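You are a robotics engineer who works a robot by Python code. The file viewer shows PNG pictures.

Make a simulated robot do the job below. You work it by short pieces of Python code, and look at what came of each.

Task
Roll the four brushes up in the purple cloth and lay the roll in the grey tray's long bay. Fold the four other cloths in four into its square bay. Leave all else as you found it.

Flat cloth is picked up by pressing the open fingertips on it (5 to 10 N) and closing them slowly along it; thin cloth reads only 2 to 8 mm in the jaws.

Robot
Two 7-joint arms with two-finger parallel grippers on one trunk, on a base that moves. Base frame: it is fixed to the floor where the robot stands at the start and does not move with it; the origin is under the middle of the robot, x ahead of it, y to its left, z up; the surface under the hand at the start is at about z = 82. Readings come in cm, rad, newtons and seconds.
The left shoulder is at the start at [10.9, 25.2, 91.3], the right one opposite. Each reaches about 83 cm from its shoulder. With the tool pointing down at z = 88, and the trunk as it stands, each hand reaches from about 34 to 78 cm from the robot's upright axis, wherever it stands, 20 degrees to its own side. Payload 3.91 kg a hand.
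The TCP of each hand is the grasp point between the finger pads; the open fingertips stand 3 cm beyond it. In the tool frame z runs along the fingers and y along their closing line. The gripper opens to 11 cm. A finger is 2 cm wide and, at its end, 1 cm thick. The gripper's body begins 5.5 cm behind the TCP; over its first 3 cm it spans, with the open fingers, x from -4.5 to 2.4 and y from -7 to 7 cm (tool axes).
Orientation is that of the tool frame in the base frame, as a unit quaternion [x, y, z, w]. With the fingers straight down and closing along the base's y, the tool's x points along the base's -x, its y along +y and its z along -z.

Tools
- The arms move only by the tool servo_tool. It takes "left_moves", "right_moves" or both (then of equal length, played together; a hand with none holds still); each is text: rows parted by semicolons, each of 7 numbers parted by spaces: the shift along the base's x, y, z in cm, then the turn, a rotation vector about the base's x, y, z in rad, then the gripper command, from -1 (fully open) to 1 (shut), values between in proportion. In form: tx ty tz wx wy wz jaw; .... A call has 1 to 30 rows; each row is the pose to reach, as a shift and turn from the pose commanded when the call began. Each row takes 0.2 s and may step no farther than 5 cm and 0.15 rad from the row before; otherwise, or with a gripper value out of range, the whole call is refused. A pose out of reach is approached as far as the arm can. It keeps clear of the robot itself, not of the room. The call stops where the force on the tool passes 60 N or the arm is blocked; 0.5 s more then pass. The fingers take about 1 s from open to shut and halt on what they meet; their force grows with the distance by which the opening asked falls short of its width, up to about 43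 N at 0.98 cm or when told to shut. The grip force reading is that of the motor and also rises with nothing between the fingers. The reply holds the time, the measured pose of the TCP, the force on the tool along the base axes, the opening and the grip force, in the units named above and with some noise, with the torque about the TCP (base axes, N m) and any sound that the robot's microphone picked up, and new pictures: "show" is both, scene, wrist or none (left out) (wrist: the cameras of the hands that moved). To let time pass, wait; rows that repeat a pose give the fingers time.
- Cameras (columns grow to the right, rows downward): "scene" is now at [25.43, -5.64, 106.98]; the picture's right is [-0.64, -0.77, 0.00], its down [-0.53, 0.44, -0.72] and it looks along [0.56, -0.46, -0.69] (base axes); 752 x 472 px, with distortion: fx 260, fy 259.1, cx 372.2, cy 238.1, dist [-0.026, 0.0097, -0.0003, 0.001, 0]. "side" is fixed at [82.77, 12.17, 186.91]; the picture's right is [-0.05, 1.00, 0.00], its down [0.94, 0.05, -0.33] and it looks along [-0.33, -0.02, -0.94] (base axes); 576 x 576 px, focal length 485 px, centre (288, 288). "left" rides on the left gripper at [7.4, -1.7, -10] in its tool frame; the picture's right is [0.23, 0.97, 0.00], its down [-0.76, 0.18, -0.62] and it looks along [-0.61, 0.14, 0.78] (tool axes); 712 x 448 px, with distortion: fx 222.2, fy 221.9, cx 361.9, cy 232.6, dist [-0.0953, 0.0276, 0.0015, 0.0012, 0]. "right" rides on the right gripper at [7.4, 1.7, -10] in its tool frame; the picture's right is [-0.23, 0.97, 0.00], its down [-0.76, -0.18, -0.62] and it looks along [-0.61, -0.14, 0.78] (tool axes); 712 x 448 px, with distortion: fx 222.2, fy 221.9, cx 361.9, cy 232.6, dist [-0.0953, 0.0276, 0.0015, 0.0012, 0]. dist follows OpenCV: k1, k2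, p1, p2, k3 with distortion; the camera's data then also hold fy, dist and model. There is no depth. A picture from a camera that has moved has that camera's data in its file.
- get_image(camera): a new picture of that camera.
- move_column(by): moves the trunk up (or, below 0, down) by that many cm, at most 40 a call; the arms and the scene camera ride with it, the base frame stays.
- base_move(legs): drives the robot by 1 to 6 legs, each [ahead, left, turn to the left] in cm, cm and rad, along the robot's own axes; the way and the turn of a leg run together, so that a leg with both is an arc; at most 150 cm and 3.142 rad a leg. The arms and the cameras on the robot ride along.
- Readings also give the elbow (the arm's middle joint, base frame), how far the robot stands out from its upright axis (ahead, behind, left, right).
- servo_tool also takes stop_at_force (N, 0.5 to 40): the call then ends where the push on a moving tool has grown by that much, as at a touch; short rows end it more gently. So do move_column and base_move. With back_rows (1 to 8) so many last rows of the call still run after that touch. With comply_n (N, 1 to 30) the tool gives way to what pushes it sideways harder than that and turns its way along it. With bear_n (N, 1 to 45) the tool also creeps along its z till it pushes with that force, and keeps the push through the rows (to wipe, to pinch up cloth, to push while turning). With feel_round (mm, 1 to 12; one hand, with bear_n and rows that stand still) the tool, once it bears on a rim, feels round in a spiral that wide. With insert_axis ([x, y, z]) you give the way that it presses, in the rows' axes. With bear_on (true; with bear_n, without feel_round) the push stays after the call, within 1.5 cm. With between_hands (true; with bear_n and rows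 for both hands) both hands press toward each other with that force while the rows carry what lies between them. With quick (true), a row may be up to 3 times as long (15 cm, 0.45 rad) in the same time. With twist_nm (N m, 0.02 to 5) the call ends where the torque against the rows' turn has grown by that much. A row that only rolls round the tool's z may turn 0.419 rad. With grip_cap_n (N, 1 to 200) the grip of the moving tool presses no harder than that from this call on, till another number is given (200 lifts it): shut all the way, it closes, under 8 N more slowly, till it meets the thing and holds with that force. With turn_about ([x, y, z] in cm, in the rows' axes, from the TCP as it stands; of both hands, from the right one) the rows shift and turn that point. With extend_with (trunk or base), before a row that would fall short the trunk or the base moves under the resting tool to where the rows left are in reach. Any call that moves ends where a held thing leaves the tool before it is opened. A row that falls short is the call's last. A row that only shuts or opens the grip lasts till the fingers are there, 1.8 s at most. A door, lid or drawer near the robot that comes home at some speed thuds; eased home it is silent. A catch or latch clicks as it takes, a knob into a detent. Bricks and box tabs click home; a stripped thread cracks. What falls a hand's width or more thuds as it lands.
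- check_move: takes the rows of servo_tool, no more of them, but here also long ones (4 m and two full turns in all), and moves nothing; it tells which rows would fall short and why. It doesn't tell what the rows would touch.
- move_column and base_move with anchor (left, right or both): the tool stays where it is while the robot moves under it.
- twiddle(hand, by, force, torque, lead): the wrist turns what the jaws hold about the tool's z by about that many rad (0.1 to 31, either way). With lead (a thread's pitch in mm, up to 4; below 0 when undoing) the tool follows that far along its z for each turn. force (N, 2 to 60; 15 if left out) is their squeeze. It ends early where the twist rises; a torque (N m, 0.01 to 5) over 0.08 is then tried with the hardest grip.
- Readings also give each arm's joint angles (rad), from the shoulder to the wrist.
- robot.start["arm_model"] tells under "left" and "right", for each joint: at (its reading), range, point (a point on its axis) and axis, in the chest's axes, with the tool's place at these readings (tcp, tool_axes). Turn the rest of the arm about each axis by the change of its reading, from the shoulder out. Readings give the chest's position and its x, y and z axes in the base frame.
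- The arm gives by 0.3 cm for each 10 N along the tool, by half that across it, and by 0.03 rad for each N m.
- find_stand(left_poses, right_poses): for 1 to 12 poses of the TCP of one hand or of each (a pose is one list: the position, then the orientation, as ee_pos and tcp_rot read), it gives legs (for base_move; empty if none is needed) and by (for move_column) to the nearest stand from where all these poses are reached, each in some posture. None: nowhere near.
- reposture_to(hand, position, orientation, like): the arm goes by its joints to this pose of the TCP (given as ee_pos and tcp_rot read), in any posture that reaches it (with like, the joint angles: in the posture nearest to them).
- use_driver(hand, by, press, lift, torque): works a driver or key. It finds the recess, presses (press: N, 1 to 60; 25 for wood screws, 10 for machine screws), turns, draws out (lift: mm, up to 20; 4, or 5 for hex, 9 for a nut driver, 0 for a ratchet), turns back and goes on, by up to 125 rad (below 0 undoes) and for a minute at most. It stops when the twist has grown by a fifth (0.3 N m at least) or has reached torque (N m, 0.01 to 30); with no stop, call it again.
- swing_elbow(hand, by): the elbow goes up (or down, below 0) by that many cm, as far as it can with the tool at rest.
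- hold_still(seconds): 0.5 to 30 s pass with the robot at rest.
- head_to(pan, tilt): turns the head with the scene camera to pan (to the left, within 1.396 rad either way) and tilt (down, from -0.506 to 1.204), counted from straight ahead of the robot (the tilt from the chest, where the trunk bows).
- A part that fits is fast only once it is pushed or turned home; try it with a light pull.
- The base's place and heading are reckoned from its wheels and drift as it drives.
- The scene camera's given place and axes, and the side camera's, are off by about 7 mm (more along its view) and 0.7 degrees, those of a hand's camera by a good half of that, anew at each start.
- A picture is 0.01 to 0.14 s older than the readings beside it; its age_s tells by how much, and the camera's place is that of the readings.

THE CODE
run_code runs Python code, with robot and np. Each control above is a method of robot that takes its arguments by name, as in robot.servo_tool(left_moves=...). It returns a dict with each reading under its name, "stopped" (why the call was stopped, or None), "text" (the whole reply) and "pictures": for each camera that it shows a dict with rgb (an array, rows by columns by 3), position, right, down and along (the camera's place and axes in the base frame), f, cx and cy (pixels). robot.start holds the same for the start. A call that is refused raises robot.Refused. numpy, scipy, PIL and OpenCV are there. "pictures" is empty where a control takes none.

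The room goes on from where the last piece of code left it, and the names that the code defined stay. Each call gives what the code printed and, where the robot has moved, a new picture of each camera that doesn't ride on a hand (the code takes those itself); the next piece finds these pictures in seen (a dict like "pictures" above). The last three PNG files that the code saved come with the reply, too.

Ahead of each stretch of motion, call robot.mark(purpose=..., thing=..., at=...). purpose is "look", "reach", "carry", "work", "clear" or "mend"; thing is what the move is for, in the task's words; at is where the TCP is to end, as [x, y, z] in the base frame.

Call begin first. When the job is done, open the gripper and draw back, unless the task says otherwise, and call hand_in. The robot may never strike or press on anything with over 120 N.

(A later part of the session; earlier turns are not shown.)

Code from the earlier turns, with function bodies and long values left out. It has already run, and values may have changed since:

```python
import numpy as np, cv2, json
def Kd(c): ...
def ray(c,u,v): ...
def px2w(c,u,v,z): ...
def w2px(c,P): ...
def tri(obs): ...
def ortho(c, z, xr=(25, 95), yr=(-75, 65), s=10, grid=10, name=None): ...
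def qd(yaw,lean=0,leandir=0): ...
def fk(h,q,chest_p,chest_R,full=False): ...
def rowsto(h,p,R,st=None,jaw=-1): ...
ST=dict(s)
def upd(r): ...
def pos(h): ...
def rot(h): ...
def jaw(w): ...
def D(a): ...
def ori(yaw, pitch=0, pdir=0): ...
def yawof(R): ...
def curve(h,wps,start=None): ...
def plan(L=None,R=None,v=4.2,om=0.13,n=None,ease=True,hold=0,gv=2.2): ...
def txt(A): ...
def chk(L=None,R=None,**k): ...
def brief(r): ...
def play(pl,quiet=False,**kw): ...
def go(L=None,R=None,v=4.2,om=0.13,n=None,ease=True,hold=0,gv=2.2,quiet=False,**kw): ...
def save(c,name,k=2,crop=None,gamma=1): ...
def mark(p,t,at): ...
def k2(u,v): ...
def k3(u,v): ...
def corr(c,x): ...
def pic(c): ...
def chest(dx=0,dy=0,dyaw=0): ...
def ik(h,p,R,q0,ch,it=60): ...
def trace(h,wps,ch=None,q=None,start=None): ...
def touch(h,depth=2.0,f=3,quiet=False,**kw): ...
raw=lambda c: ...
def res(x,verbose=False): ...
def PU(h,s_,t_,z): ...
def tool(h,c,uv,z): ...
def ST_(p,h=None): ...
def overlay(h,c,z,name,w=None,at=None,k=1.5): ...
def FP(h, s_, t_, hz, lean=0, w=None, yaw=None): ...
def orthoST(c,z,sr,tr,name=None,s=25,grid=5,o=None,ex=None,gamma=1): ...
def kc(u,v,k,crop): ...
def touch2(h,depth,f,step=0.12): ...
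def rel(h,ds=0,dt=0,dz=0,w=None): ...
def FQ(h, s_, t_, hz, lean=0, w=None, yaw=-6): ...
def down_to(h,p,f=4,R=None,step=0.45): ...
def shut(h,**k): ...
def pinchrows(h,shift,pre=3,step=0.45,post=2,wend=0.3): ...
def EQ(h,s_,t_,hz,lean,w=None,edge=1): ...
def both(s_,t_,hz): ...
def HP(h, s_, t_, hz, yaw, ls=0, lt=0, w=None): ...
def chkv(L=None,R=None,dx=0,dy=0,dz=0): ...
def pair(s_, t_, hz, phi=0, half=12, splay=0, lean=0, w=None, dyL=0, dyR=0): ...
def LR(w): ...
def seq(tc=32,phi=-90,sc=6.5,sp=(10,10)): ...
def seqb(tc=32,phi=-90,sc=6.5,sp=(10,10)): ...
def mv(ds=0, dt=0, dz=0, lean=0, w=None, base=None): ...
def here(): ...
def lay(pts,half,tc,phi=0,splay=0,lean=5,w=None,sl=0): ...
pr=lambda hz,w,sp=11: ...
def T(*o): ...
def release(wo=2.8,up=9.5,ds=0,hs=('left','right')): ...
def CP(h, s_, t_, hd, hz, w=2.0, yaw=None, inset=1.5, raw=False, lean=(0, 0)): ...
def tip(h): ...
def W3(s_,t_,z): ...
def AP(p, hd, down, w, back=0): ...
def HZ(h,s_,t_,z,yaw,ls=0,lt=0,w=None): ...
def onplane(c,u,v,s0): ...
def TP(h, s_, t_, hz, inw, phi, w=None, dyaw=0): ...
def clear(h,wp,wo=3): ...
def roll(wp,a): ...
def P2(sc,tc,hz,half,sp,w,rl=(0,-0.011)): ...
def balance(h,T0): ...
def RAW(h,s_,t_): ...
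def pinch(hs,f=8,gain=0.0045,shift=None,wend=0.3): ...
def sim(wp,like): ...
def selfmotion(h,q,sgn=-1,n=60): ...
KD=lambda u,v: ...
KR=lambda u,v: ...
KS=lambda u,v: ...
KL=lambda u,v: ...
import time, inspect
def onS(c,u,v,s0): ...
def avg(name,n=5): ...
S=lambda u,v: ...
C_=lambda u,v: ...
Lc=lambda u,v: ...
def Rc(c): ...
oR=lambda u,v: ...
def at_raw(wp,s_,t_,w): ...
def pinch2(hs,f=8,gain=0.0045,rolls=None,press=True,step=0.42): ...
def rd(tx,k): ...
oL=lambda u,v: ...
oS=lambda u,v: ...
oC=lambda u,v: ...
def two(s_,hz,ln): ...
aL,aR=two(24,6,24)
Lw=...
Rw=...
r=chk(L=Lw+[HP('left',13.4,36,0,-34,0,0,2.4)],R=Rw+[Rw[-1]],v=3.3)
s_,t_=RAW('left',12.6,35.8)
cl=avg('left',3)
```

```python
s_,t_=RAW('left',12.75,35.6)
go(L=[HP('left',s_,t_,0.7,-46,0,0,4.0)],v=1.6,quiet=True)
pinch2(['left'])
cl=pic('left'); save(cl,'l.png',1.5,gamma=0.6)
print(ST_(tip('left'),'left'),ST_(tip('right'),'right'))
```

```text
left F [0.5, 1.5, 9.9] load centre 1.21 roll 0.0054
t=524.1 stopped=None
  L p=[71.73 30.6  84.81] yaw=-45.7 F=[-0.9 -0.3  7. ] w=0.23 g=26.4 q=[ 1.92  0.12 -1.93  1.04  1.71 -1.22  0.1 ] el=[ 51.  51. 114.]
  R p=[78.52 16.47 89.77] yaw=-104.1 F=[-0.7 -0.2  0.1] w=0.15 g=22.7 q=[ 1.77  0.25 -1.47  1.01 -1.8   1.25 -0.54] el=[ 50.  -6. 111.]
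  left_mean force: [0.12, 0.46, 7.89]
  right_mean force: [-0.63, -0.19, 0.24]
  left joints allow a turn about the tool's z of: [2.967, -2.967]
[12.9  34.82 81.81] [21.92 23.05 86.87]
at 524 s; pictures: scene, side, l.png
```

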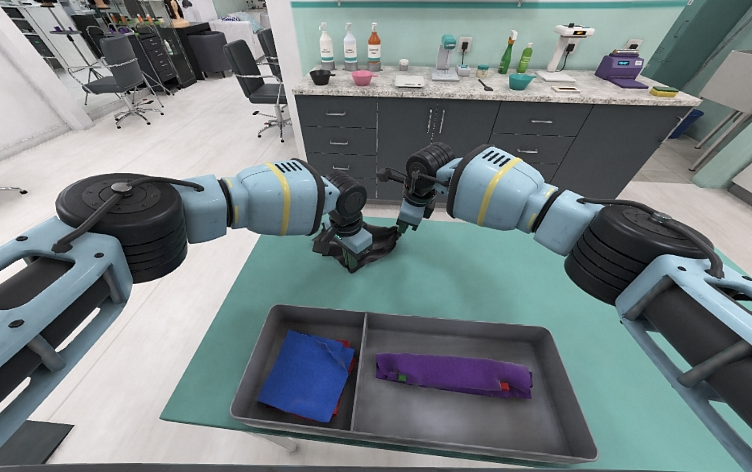

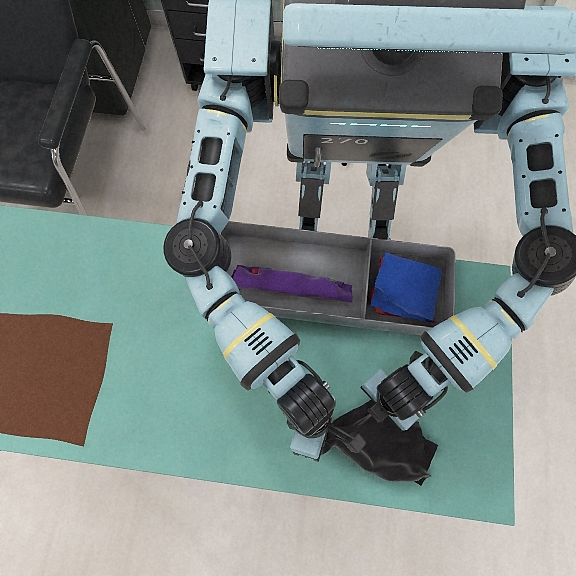

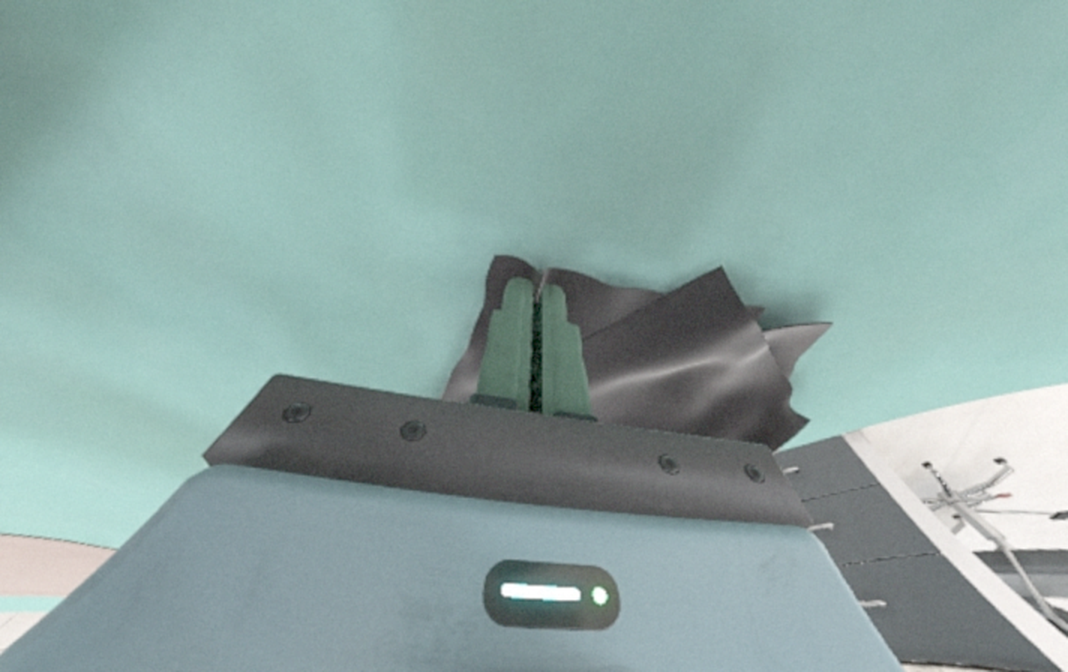

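```python
Lw=[HP('left',14.5,37,6,-54,3,0),HP('left',19.5,44,16,-76,13,0),HP('left',25.5,49.2,23,-96,23,0)]
Rw=[HP('right',22.3,23.8,10,-103,13,8),HP('right',23.8,25.5,18.5,-99,18,5),HP('right',25.5,26.8,25,-96,24,3)]
def flat(s_,hz,ln,k): return HP('left',s_+2*k,49.3,hz-2*(1-k)*1.0,-96,ln,0),HP('right',s_,26.7,hz,-96,ln,3*(1-k))
w=[flat(24.2,21.6,22,0),flat(18,15.6,15,0.25),flat(11.5,9.3,8,0.55),flat(6.3,3.8,3,0.85),flat(4.0,1.2,0,1)]
r=chk(L=Lw+[a for a,b in w],R=Rw+[b for a,b in w],v=3.2)
print([(float(clear('left',a)),float(clear('right',b))) for a,b in w[-2:]])
if 'every row' in r['text']:
    mark('mend','black cloth',Lw[-1][0])
    go(L=Lw,R=Rw,v=3.2)
    time.sleep(0.6)
    cs=avg('scene',3); cl=pic('left'); cr=pic('right')
    save(cs,'s.png',6,(260,130,430,280),gamma=0.45)
    save(cr,'r.png',1.5,gamma=0.6); save(cl,'l.png',1.5,gamma=0.6)
```

```text
21 rows: every row is in reach
[(5.76, 5.37), (3.29, 2.9)]
t=526.8 stopped=None
  L p=[ 84.54  43.41 107.14] yaw=-96.3 F=[-1.1 -6.1 -0.1] w=0.23 g=26.9 q=[ 2.2   0.34 -1.79  0.94  1.63 -1.22 -1.07] el=[ 50.  58. 124.]
  R p=[ 81.87  20.57 109.55] yaw=-94.9 F=[ 0.1  5.5 -0.8] w=0.15 g=22.5 q=[ 2.11  0.08 -1.46  0.89 -1.84  1.44 -0.66] el=[ 51.   0. 122.]
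  left joints allow a turn about the tool's z of: [1.92, -4.014]
  right joints allow a turn about the tool's z of: [3.665, -2.269]
at 527 s; pictures: scene, side, s.png, r.png, l.png
```

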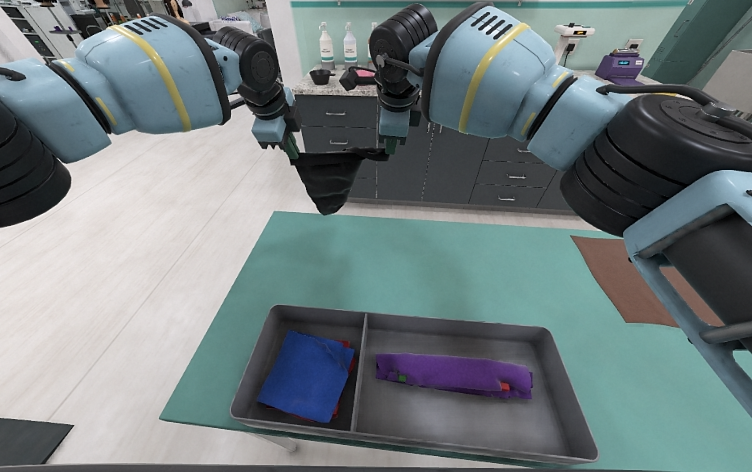

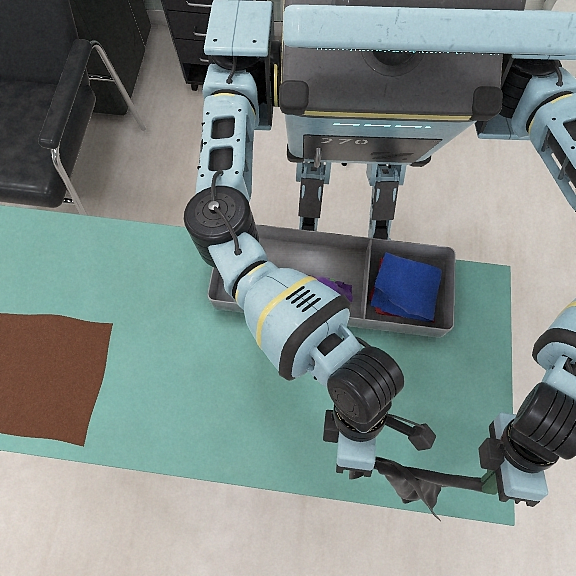

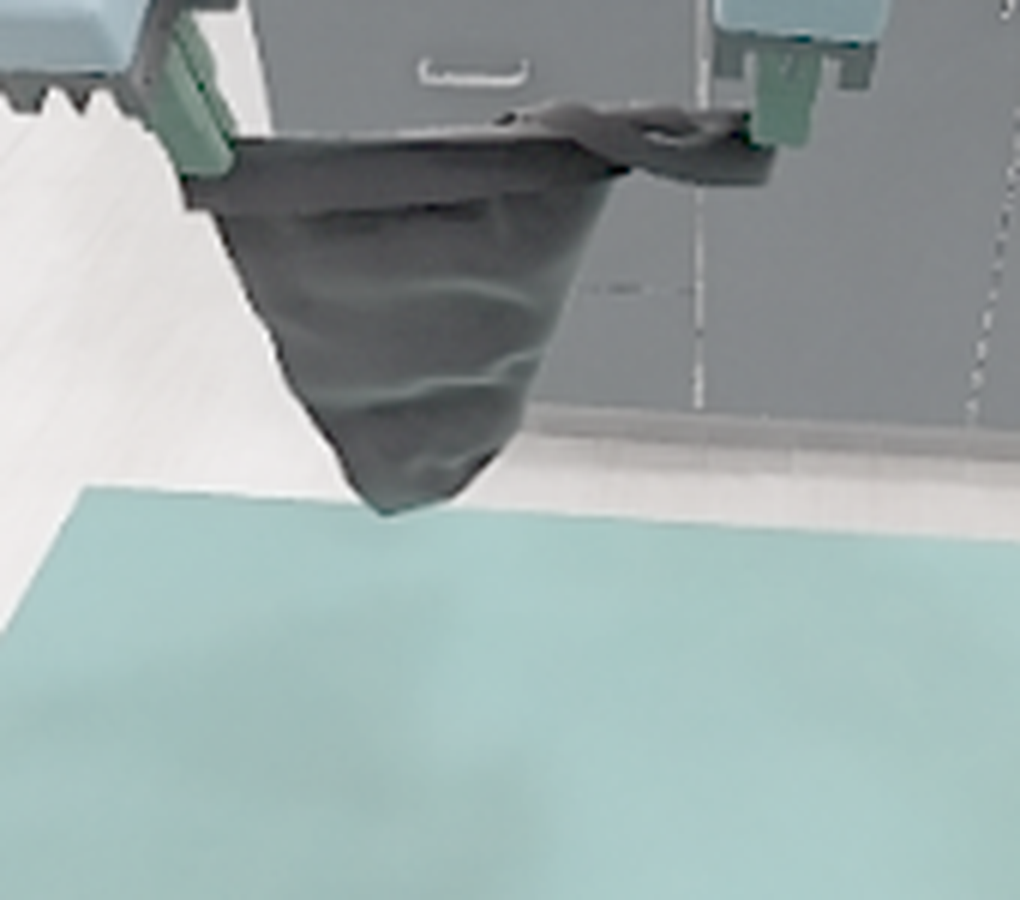

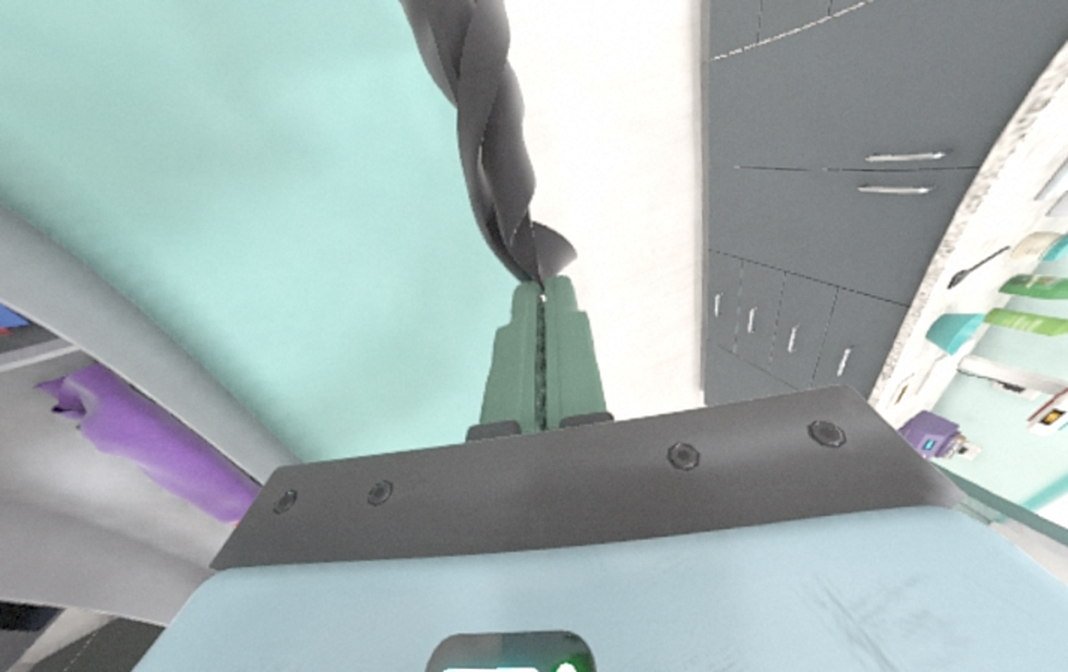

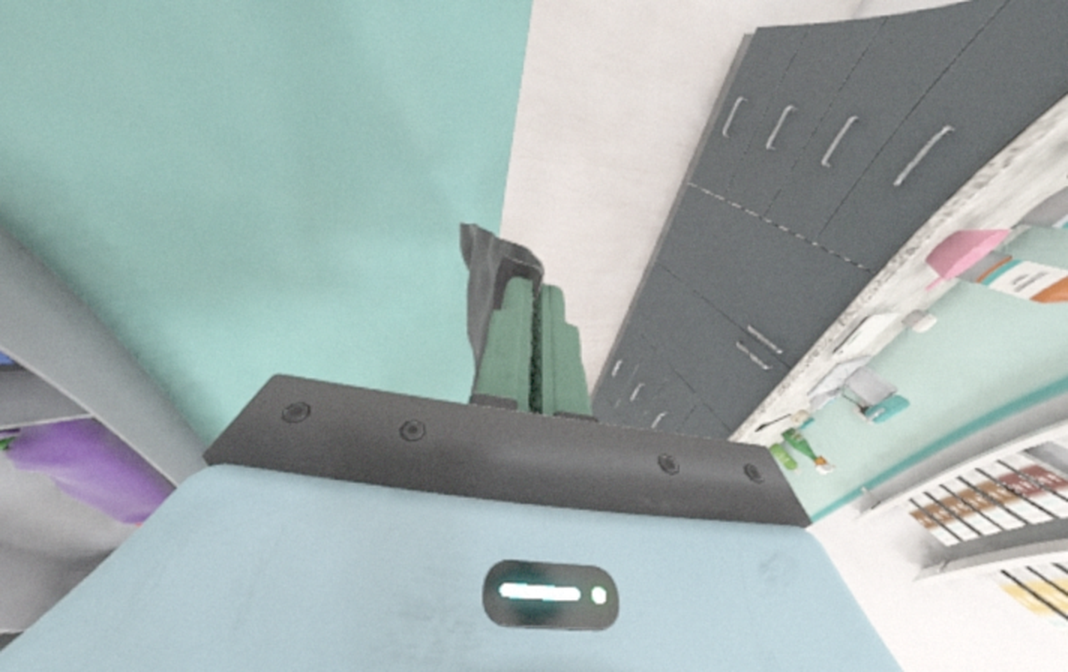

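```python
Lw=[HP('left',25,47.5,23,-96,22,0),HP('left',24.5,46.5,23,-96,21,0),HP('left',24.5,46.5,23,-96,21,0),HP('left',24.5,47,23,-96,21,0)]
Rw=[HP('right',25,29,26,-130,22,3),HP('right',24.5,30,27,-186,20,4),HP('right',24.5,30,27,-240,20,4),HP('right',24.5,29.5,26,-282,20,4)]
r=chk(L=Lw,R=Rw,v=3)
```

```text
64 rows: right hand would fall short: row 28, 29, 30 (row 28: joint 7 at its end (1 is at the shoulder); short by 0.1 cm and 0.297 rad; another posture of the arm reaches the last pose; with extend_with the robot looks for a place from which the rows are in reach)
at 529 s; pictures: scene, side
```

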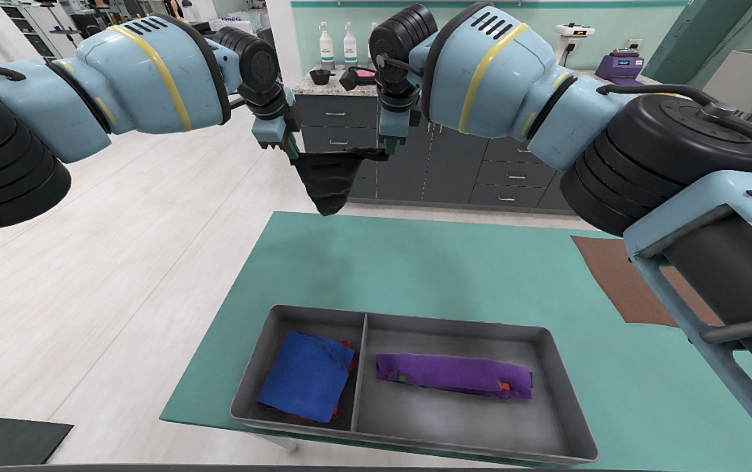

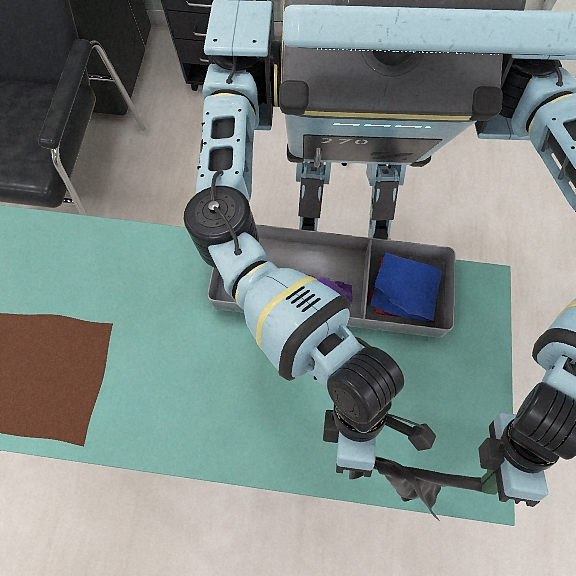

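```python
Rw=[HP('right',25,29,26,-125,22,3),HP('right',24.5,30,27,-180,20,4),HP('right',24.5,30,27,-230,20,4),HP('right',24.5,29.5,26,-267,20,4)]
r=chk(L=Lw,R=Rw,v=3,om=0.135)
if 'every row' in r['text']:
    mark('mend','black cloth',Rw[-1][0])
    go(L=Lw,R=Rw,v=3,om=0.135)
    time.sleep(0.5)
    cs=avg('scene',3); cl=pic('left'); cr=pic('right')
    save(cs,'s.png',6,(260,130,430,280),gamma=0.45)
    save(cr,'r.png',1.5,gamma=0.6); save(cl,'l.png',1.5,gamma=0.6)
```

```text
24 rows: every row is in reach
t=534.5 stopped=None
  L p=[ 83.5   41.65 107.35] yaw=-95.6 F=[-0.8 -4.8  0.2] w=0.23 g=26.2 q=[ 2.21  0.3  -1.77  0.93  1.64 -1.28 -1.04] el=[ 50.  57. 124.]
  R p=[ 81.37  22.87 110.56] yaw=93.0 F=[-0.4  4.7 -0.4] w=0.15 g=22.7 q=[ 2.08 -0.03 -1.3   0.74 -1.92  1.53  2.26] el=[ 51.   4. 121.]
  left joints allow a turn about the tool's z of: [1.92, -4.014]
  right joints allow a turn about the tool's z of: [0.698, -5.236]
at 535 s; pictures: scene, side, s.png, r.png, l.png
```

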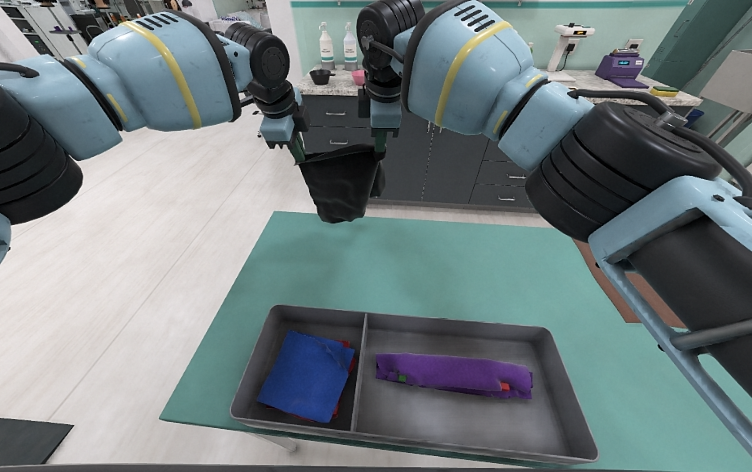

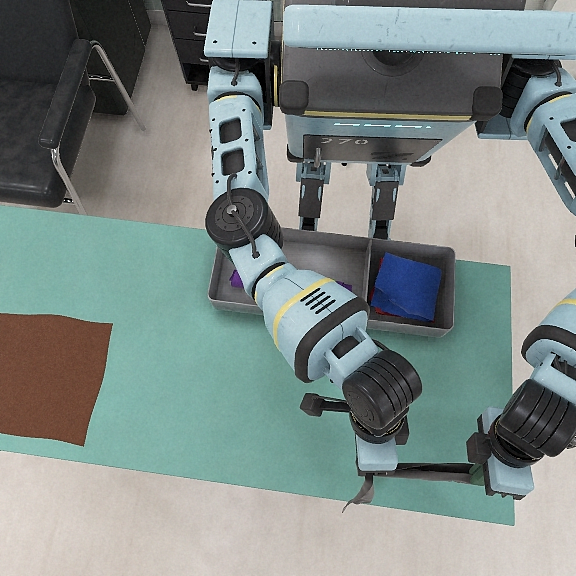

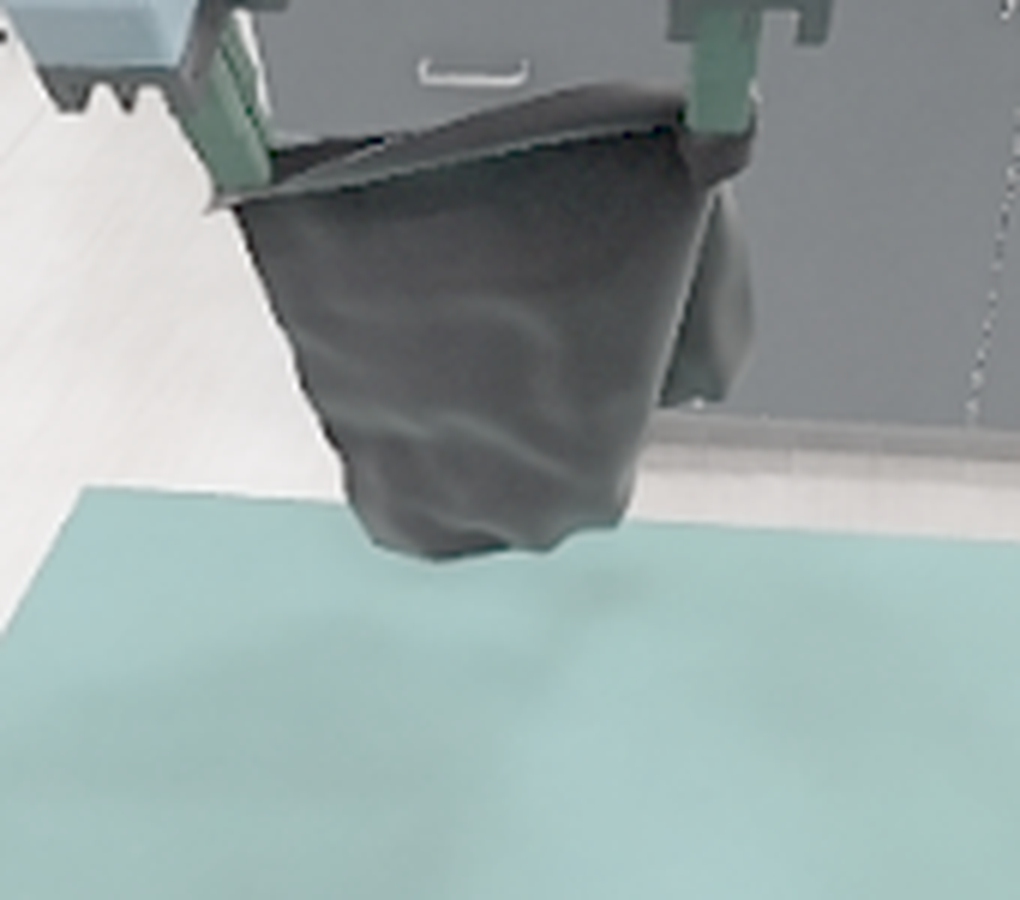

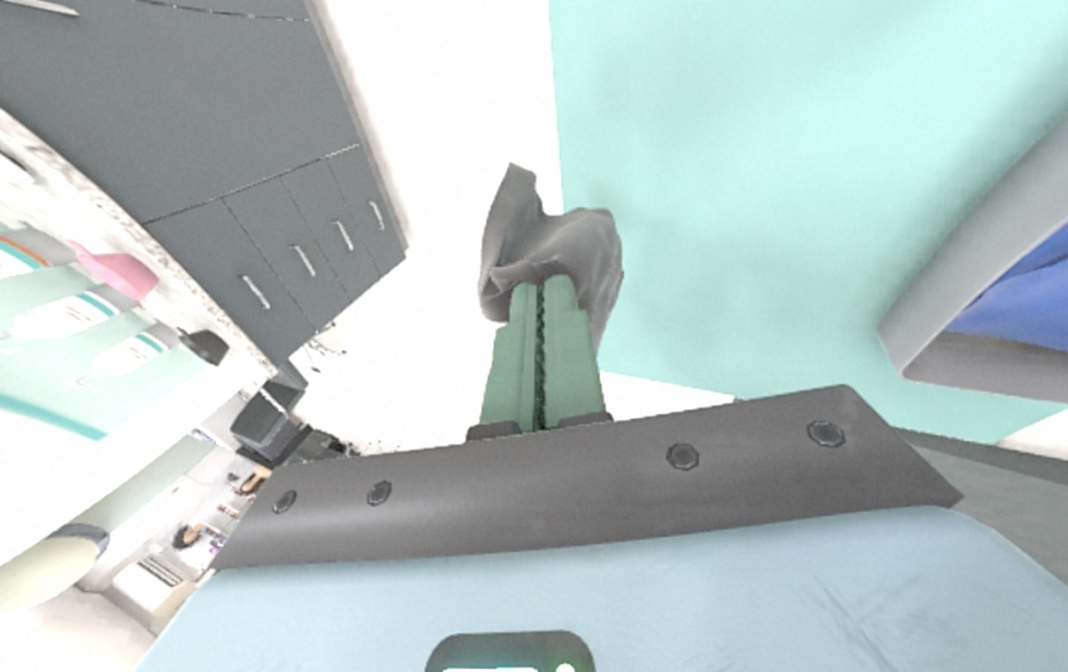

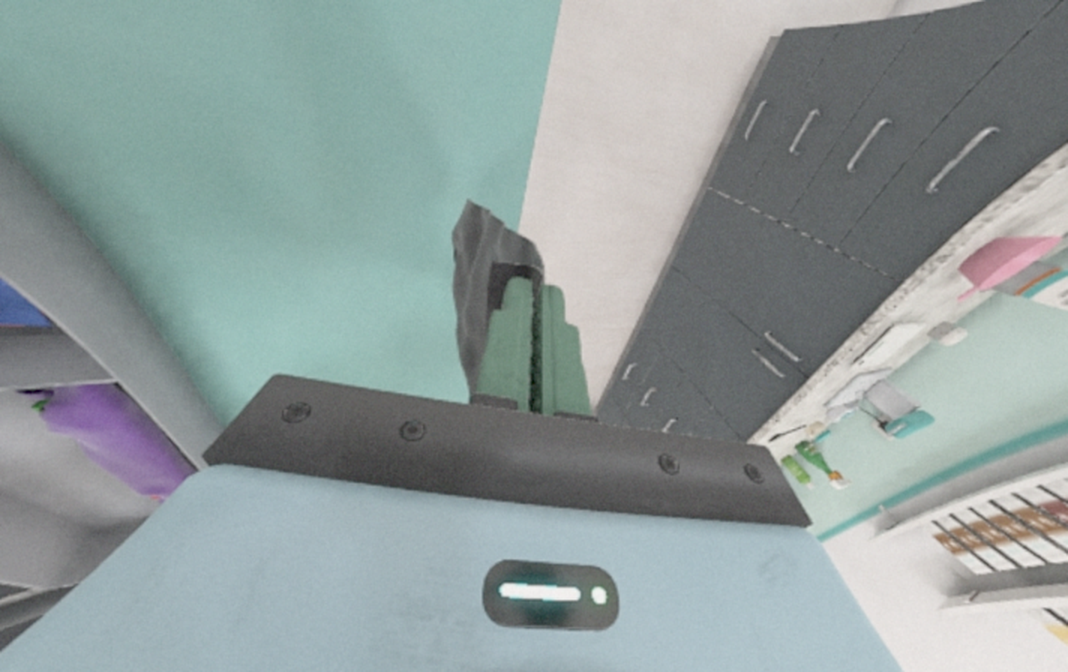

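```python
def flat(s_,hz,ln,k,tl): return HP('left',s_+1.0*k,tl,hz-2.3*(1-k),-96,ln,0),HP('right',s_,tl-16.6,hz,-267,ln,4)
w=[flat(25.3,23.8,21,0,45.5),flat(24.0,21.0,20,0,45.5),flat(18,15.4,14,0.25,46.8),flat(11.5,9.4,8,0.55,48.2),flat(6.8,4.2,3,0.85,49.2),flat(4.8,1.8,0,0.9,49.5)]
r=chk(**LR(w),v=2.6)
print([(float(clear('left',a)),float(clear('right',b))) for a,b in w[-2:]])
if 'every row' in r['text']:
    mark('mend','black cloth',w[-1][0][0])
    go(**LR(w),v=2.6)
    cs=avg('scene',2); c=avg('side',3); cl=pic('left'); cr=pic('right')
    orthoST(c,82,(-3,32),(18,56),'a.png',s=25,gamma=0.55)
    save(cr,'r.png',1.5,gamma=0.6); save(cl,'l.png',1.5,gamma=0.6)
```

```text
14 rows: every row is in reach
[(5.86, 5.88), (3.46, 3.41)]
t=541.1 stopped=None
  L p=[66.17 46.22 86.13] yaw=-96.1 F=[ 0.2 -0.4 -0.1] w=0.23 g=25.8 q=[ 2.    0.62 -1.97  1.56  1.59 -1.18 -0.74] el=[ 47.  67. 117.]
  R p=[63.09 28.11 86.57] yaw=93.4 F=[-0.1  1.   0.3] w=0.15 g=22.6 q=[ 1.62  0.11 -1.43  1.35 -1.92  1.53  2.72] el=[ 50.  -1. 106.]
  left joints allow a turn about the tool's z of: [2.269, -3.665]
  right joints allow a turn about the tool's z of: [0.698, -5.76]
at 541 s; pictures: scene, side, a.png, r.png, l.png
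```

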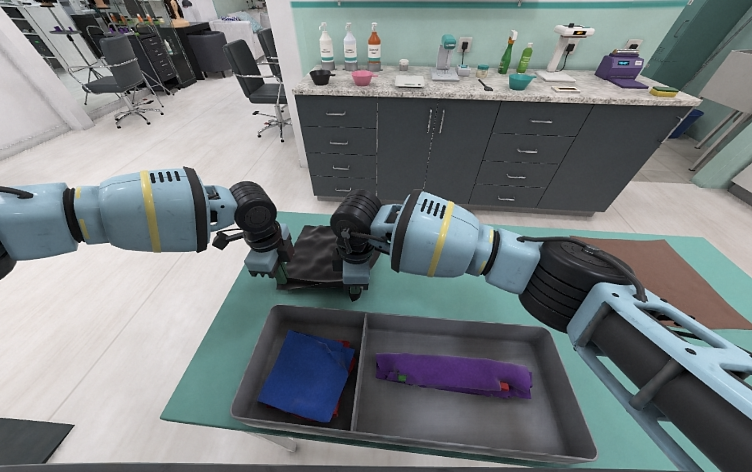

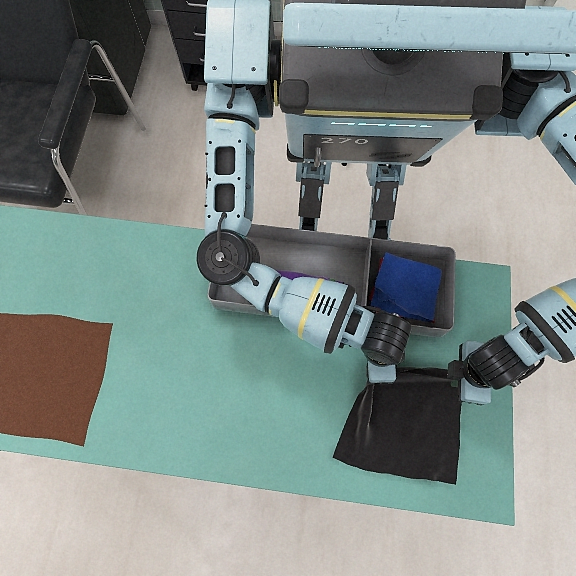

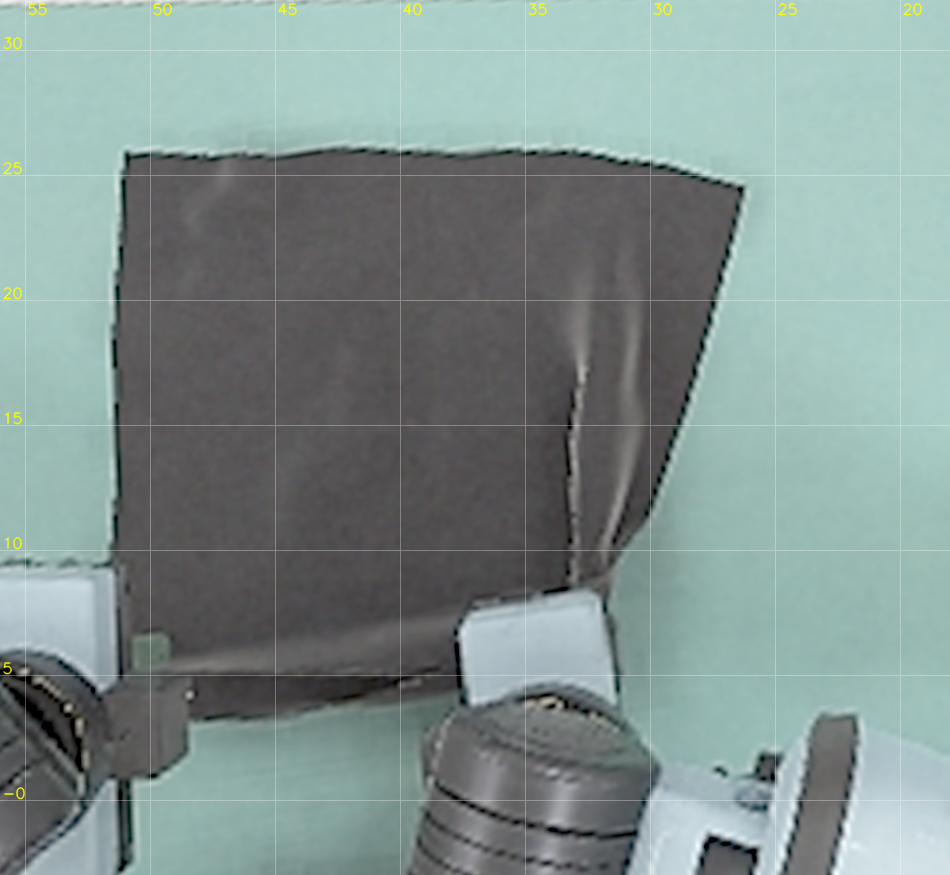

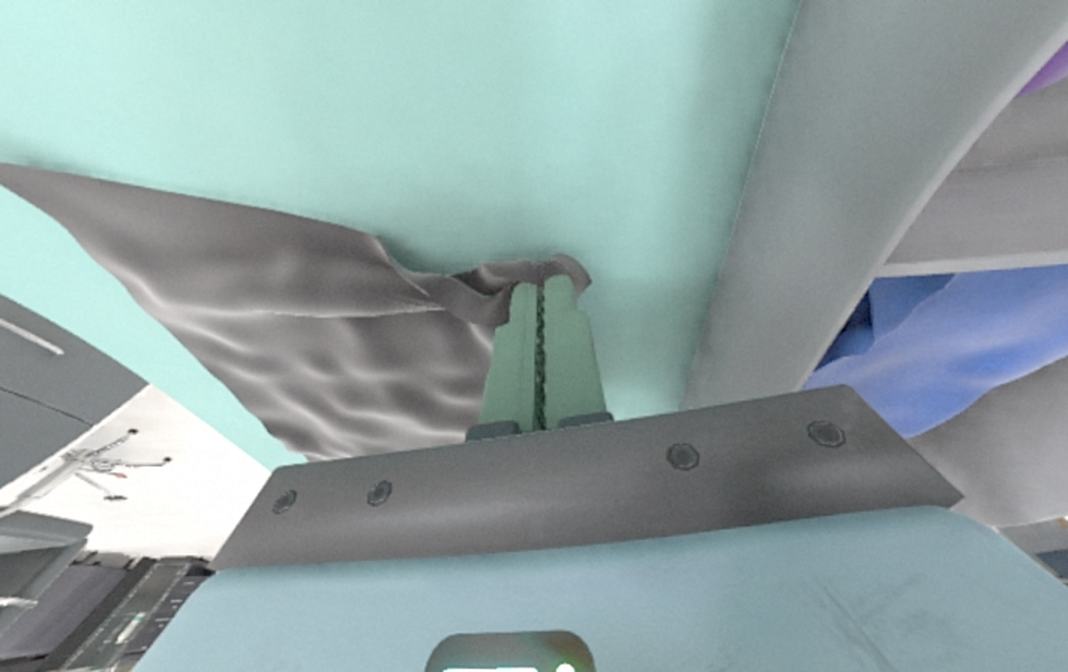

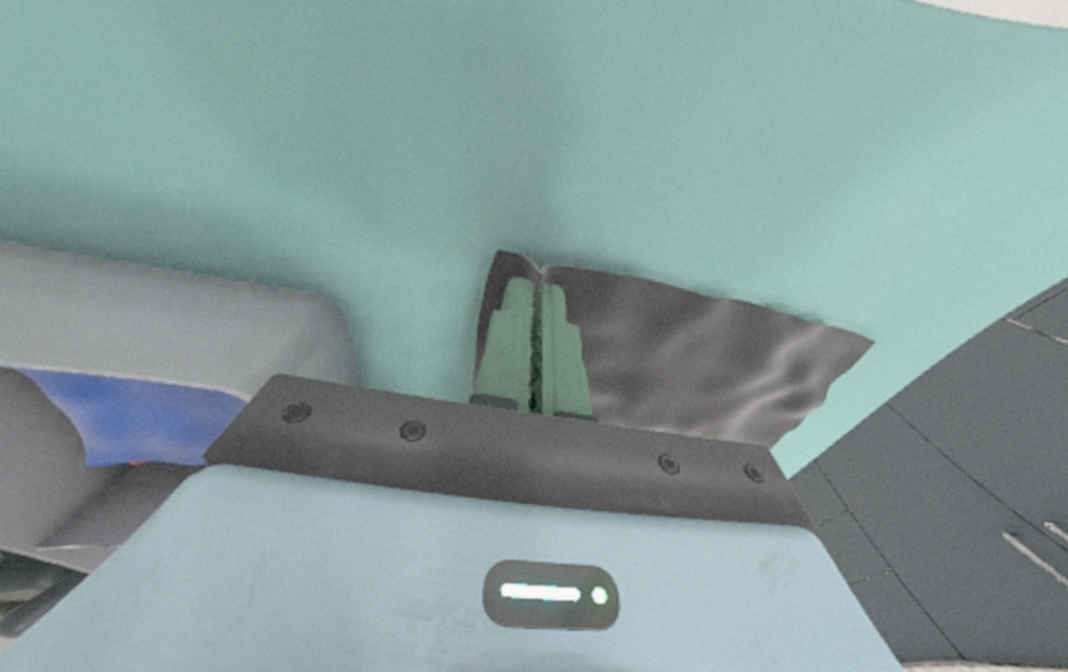

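```python
b0=here()
w=[mv(0,0,0,0,1.6,b0),mv(0,0,0.4,0,3.4,b0),mv(0.3,0,3.5,0,3.4,b0),(HP('left',12.5,49.7,4,-96,0,0,3.4),HP('right',11.8,30,5,-280,0,0,3.4))]
r=chk(**LR(w),v=3,gv=1.3)
if 'every row' in r['text']:
    mark('reach','black cloth',w[-1][0][0])
    go(**LR(w),v=3,gv=1.3)
    c=avg('side',3); cl=avg('left',2); cr=avg('right',3)
    orthoST(c,82,(-3,32),(18,56),'a.png',s=25,gamma=0.55)
    orthoST(cr,82,(-3,28),(20,42),'r.png',s=32,gamma=0.6)
    orthoST(cl,82,(-3,30),(40,58),'l.png',s=32,gamma=0.55)
    print(ST_(tip('left')),ST_(tip('right')))
```

```text
8 rows: every row is in reach
t=548.2 stopped=None
  L p=[72.87 45.48 88.66] yaw=-96.0 F=[ 0.2  0.4 -0.1] w=3.38 g=0.1 q=[ 2.    0.47 -1.91  1.23  1.7  -1.26 -0.95] el=[ 49.  63. 117.]
  R p=[69.84 24.89 89.81] yaw=79.9 F=[-0.3  0.2  0.4] w=3.42 g=0.0 q=[ 1.72  0.06 -1.38  1.07 -1.88  1.6   2.73] el=[ 51.   1. 109.]
  left joints allow a turn about the tool's z of: [1.92, -4.014]
  right joints allow a turn about the tool's z of: [0.349, -5.76]
[12.35 50.55 85.66] [11.48 29.75 86.81]
at 548 s; pictures: scene, side, a.png, r.png, l.png
```

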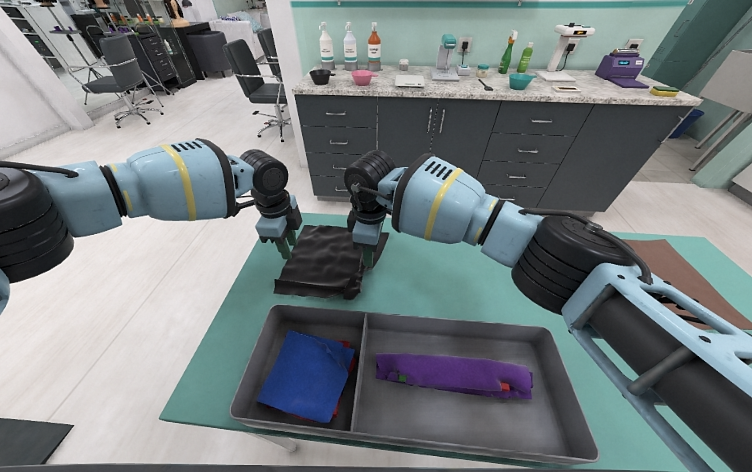

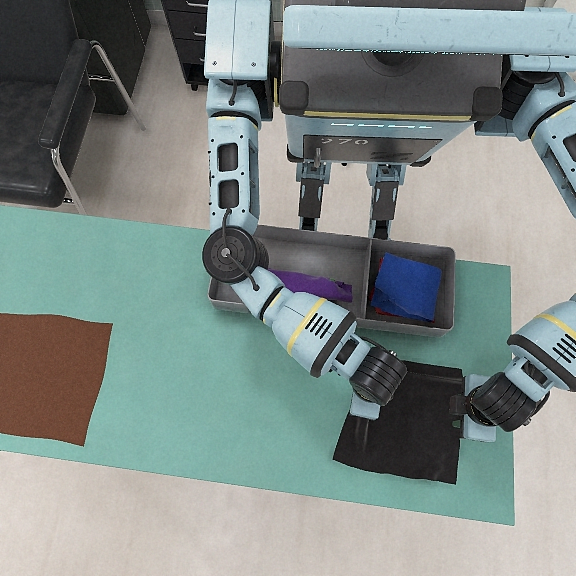

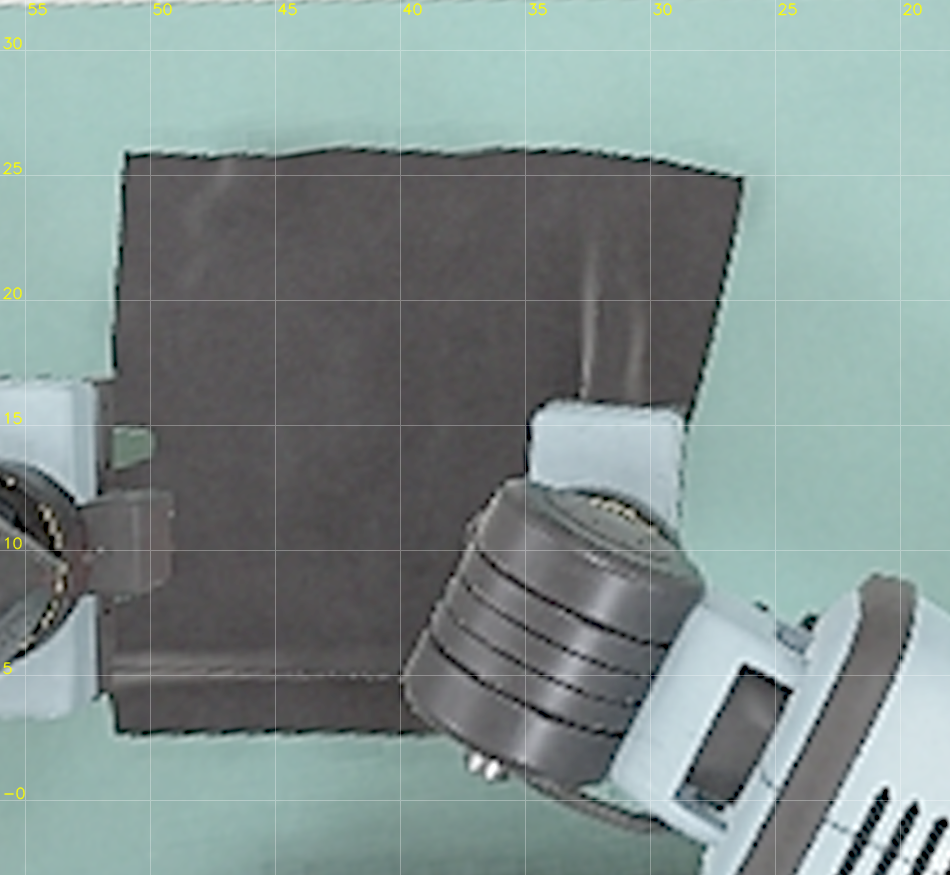

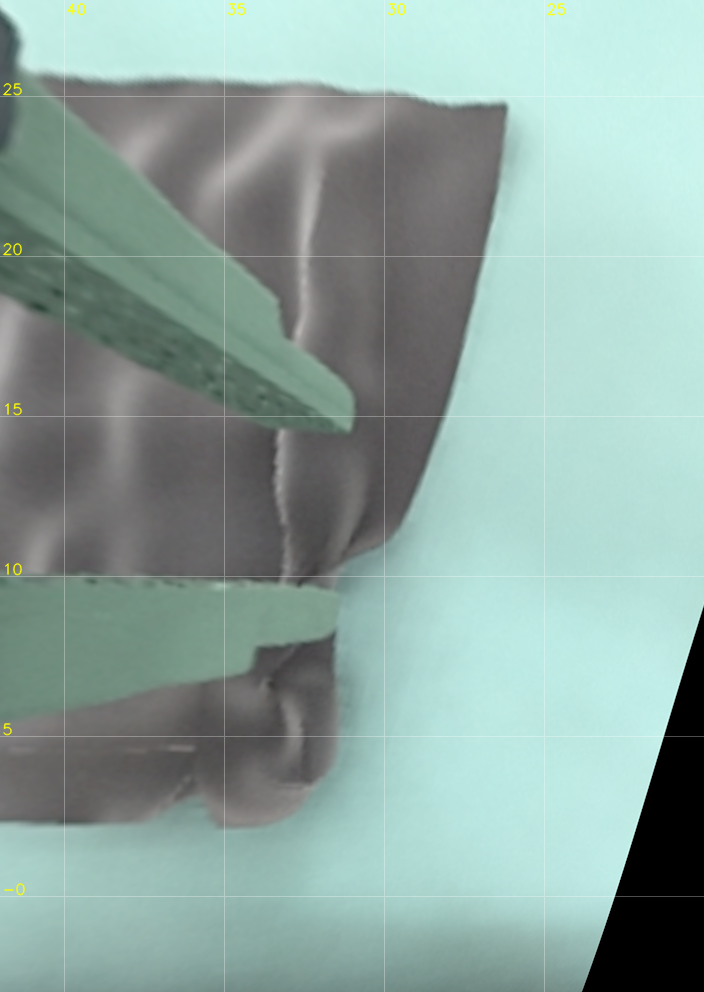

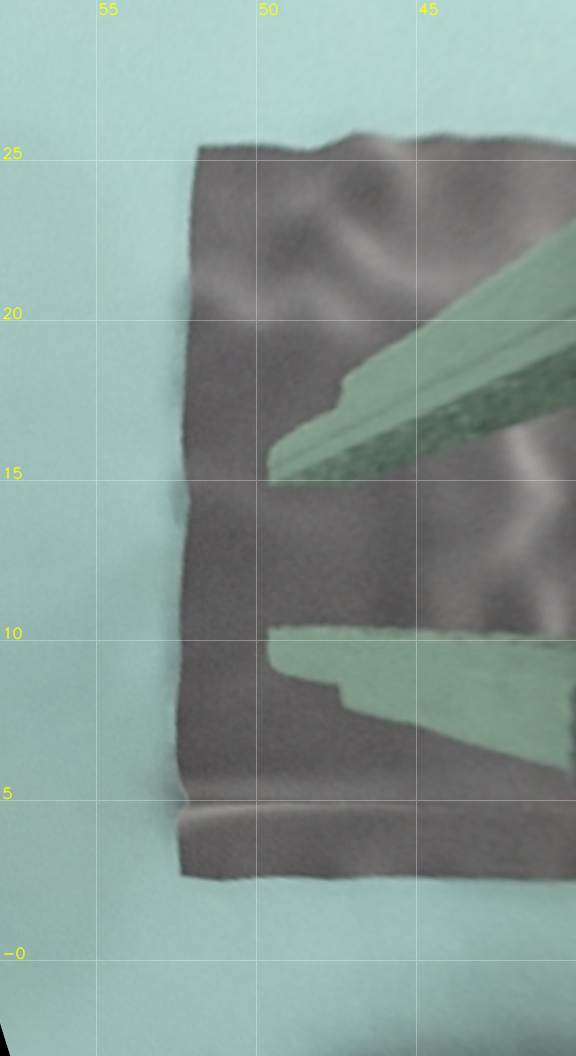

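```python
sl,tl=RAW('left',13.05,50.85); sr,tr=RAW('right',14.4,29.7)
mark('reach','black cloth',HP('left',sl,tl,0,-96)[0])
go(L=[HP('left',sl,tl,0.7,-97,0,0,3.3)],R=[HP('right',sr,tr,1.2,-290,0,0,2.4)],v=2.2,quiet=True)
mark('work','black cloth',HP('left',sl,tl,0,-96)[0])
pinch2(['left'])
if ST['left_grip_width']>0.1:
    mark('mend','black cloth',HP('right',sr-0.8,tr-3.3,0,-290)[0])
    A=np.array([rel('right')]*4+[rel('right',-0.8*k,-3.3*k,0) for k in(0.2,0.45,0.7,0.9,1)])
    play({'right':A},bear_n=4)
    cr=avg('right',2); orthoST(cr,82,(-3,28),(20,42),'r.png',s=32,gamma=0.6)
    c=avg('side',2); orthoST(c,82,(-3,32),(18,56),'a.png',s=25,gamma=0.55)
    print(ST_(tip('left')),ST_(tip('right')))
```

```text
left F [-1.1, 1.4, 8.2] load centre -0.92 roll -0.0048
t=558.5 stopped=None
  L p=[73.67 45.59 84.77] yaw=-96.8 F=[0.8 0.6 7.4] w=0.23 g=26.4 q=[ 1.93  0.43 -1.92  1.12  1.69 -1.21 -1.01] el=[ 49.  62. 114.]
  R p=[72.63 24.43 86.07] yaw=70.0 F=[-0.2 -0.1  0.4] w=2.51 g=0.1 q=[ 1.69 -0.02 -1.39  0.84 -1.92  1.51  2.77] el=[ 50.   3. 108.]
  left_mean force: [0.14, -0.24, 7.88]
  right_mean force: [-0.37, 0.01, 0.35]
  left joints allow a turn about the tool's z of: [1.92, -4.014]
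t=560.8 stopped=None
  L p=[73.68 45.59 84.77] yaw=-96.8 F=[0.3 0.9 7.5] w=0.23 g=26.1 q=[ 1.93  0.43 -1.92  1.12  1.69 -1.22 -1.01] el=[ 49.  62. 114.]
  R p=[71.52 21.26 84.71] yaw=70.0 F=[0.  0.2 0.2] w=2.51 g=0.0 q=[ 1.65  0.1  -1.39  1.   -1.93  1.51  2.8 ] el=[ 50.  -1. 107.]
  right joints allow a turn about the tool's z of: [0.175, -5.76]
[13.15 50.74 81.77] [13.55 26.32 81.71]
at 561 s; pictures: scene, side, r.png, a.png
```

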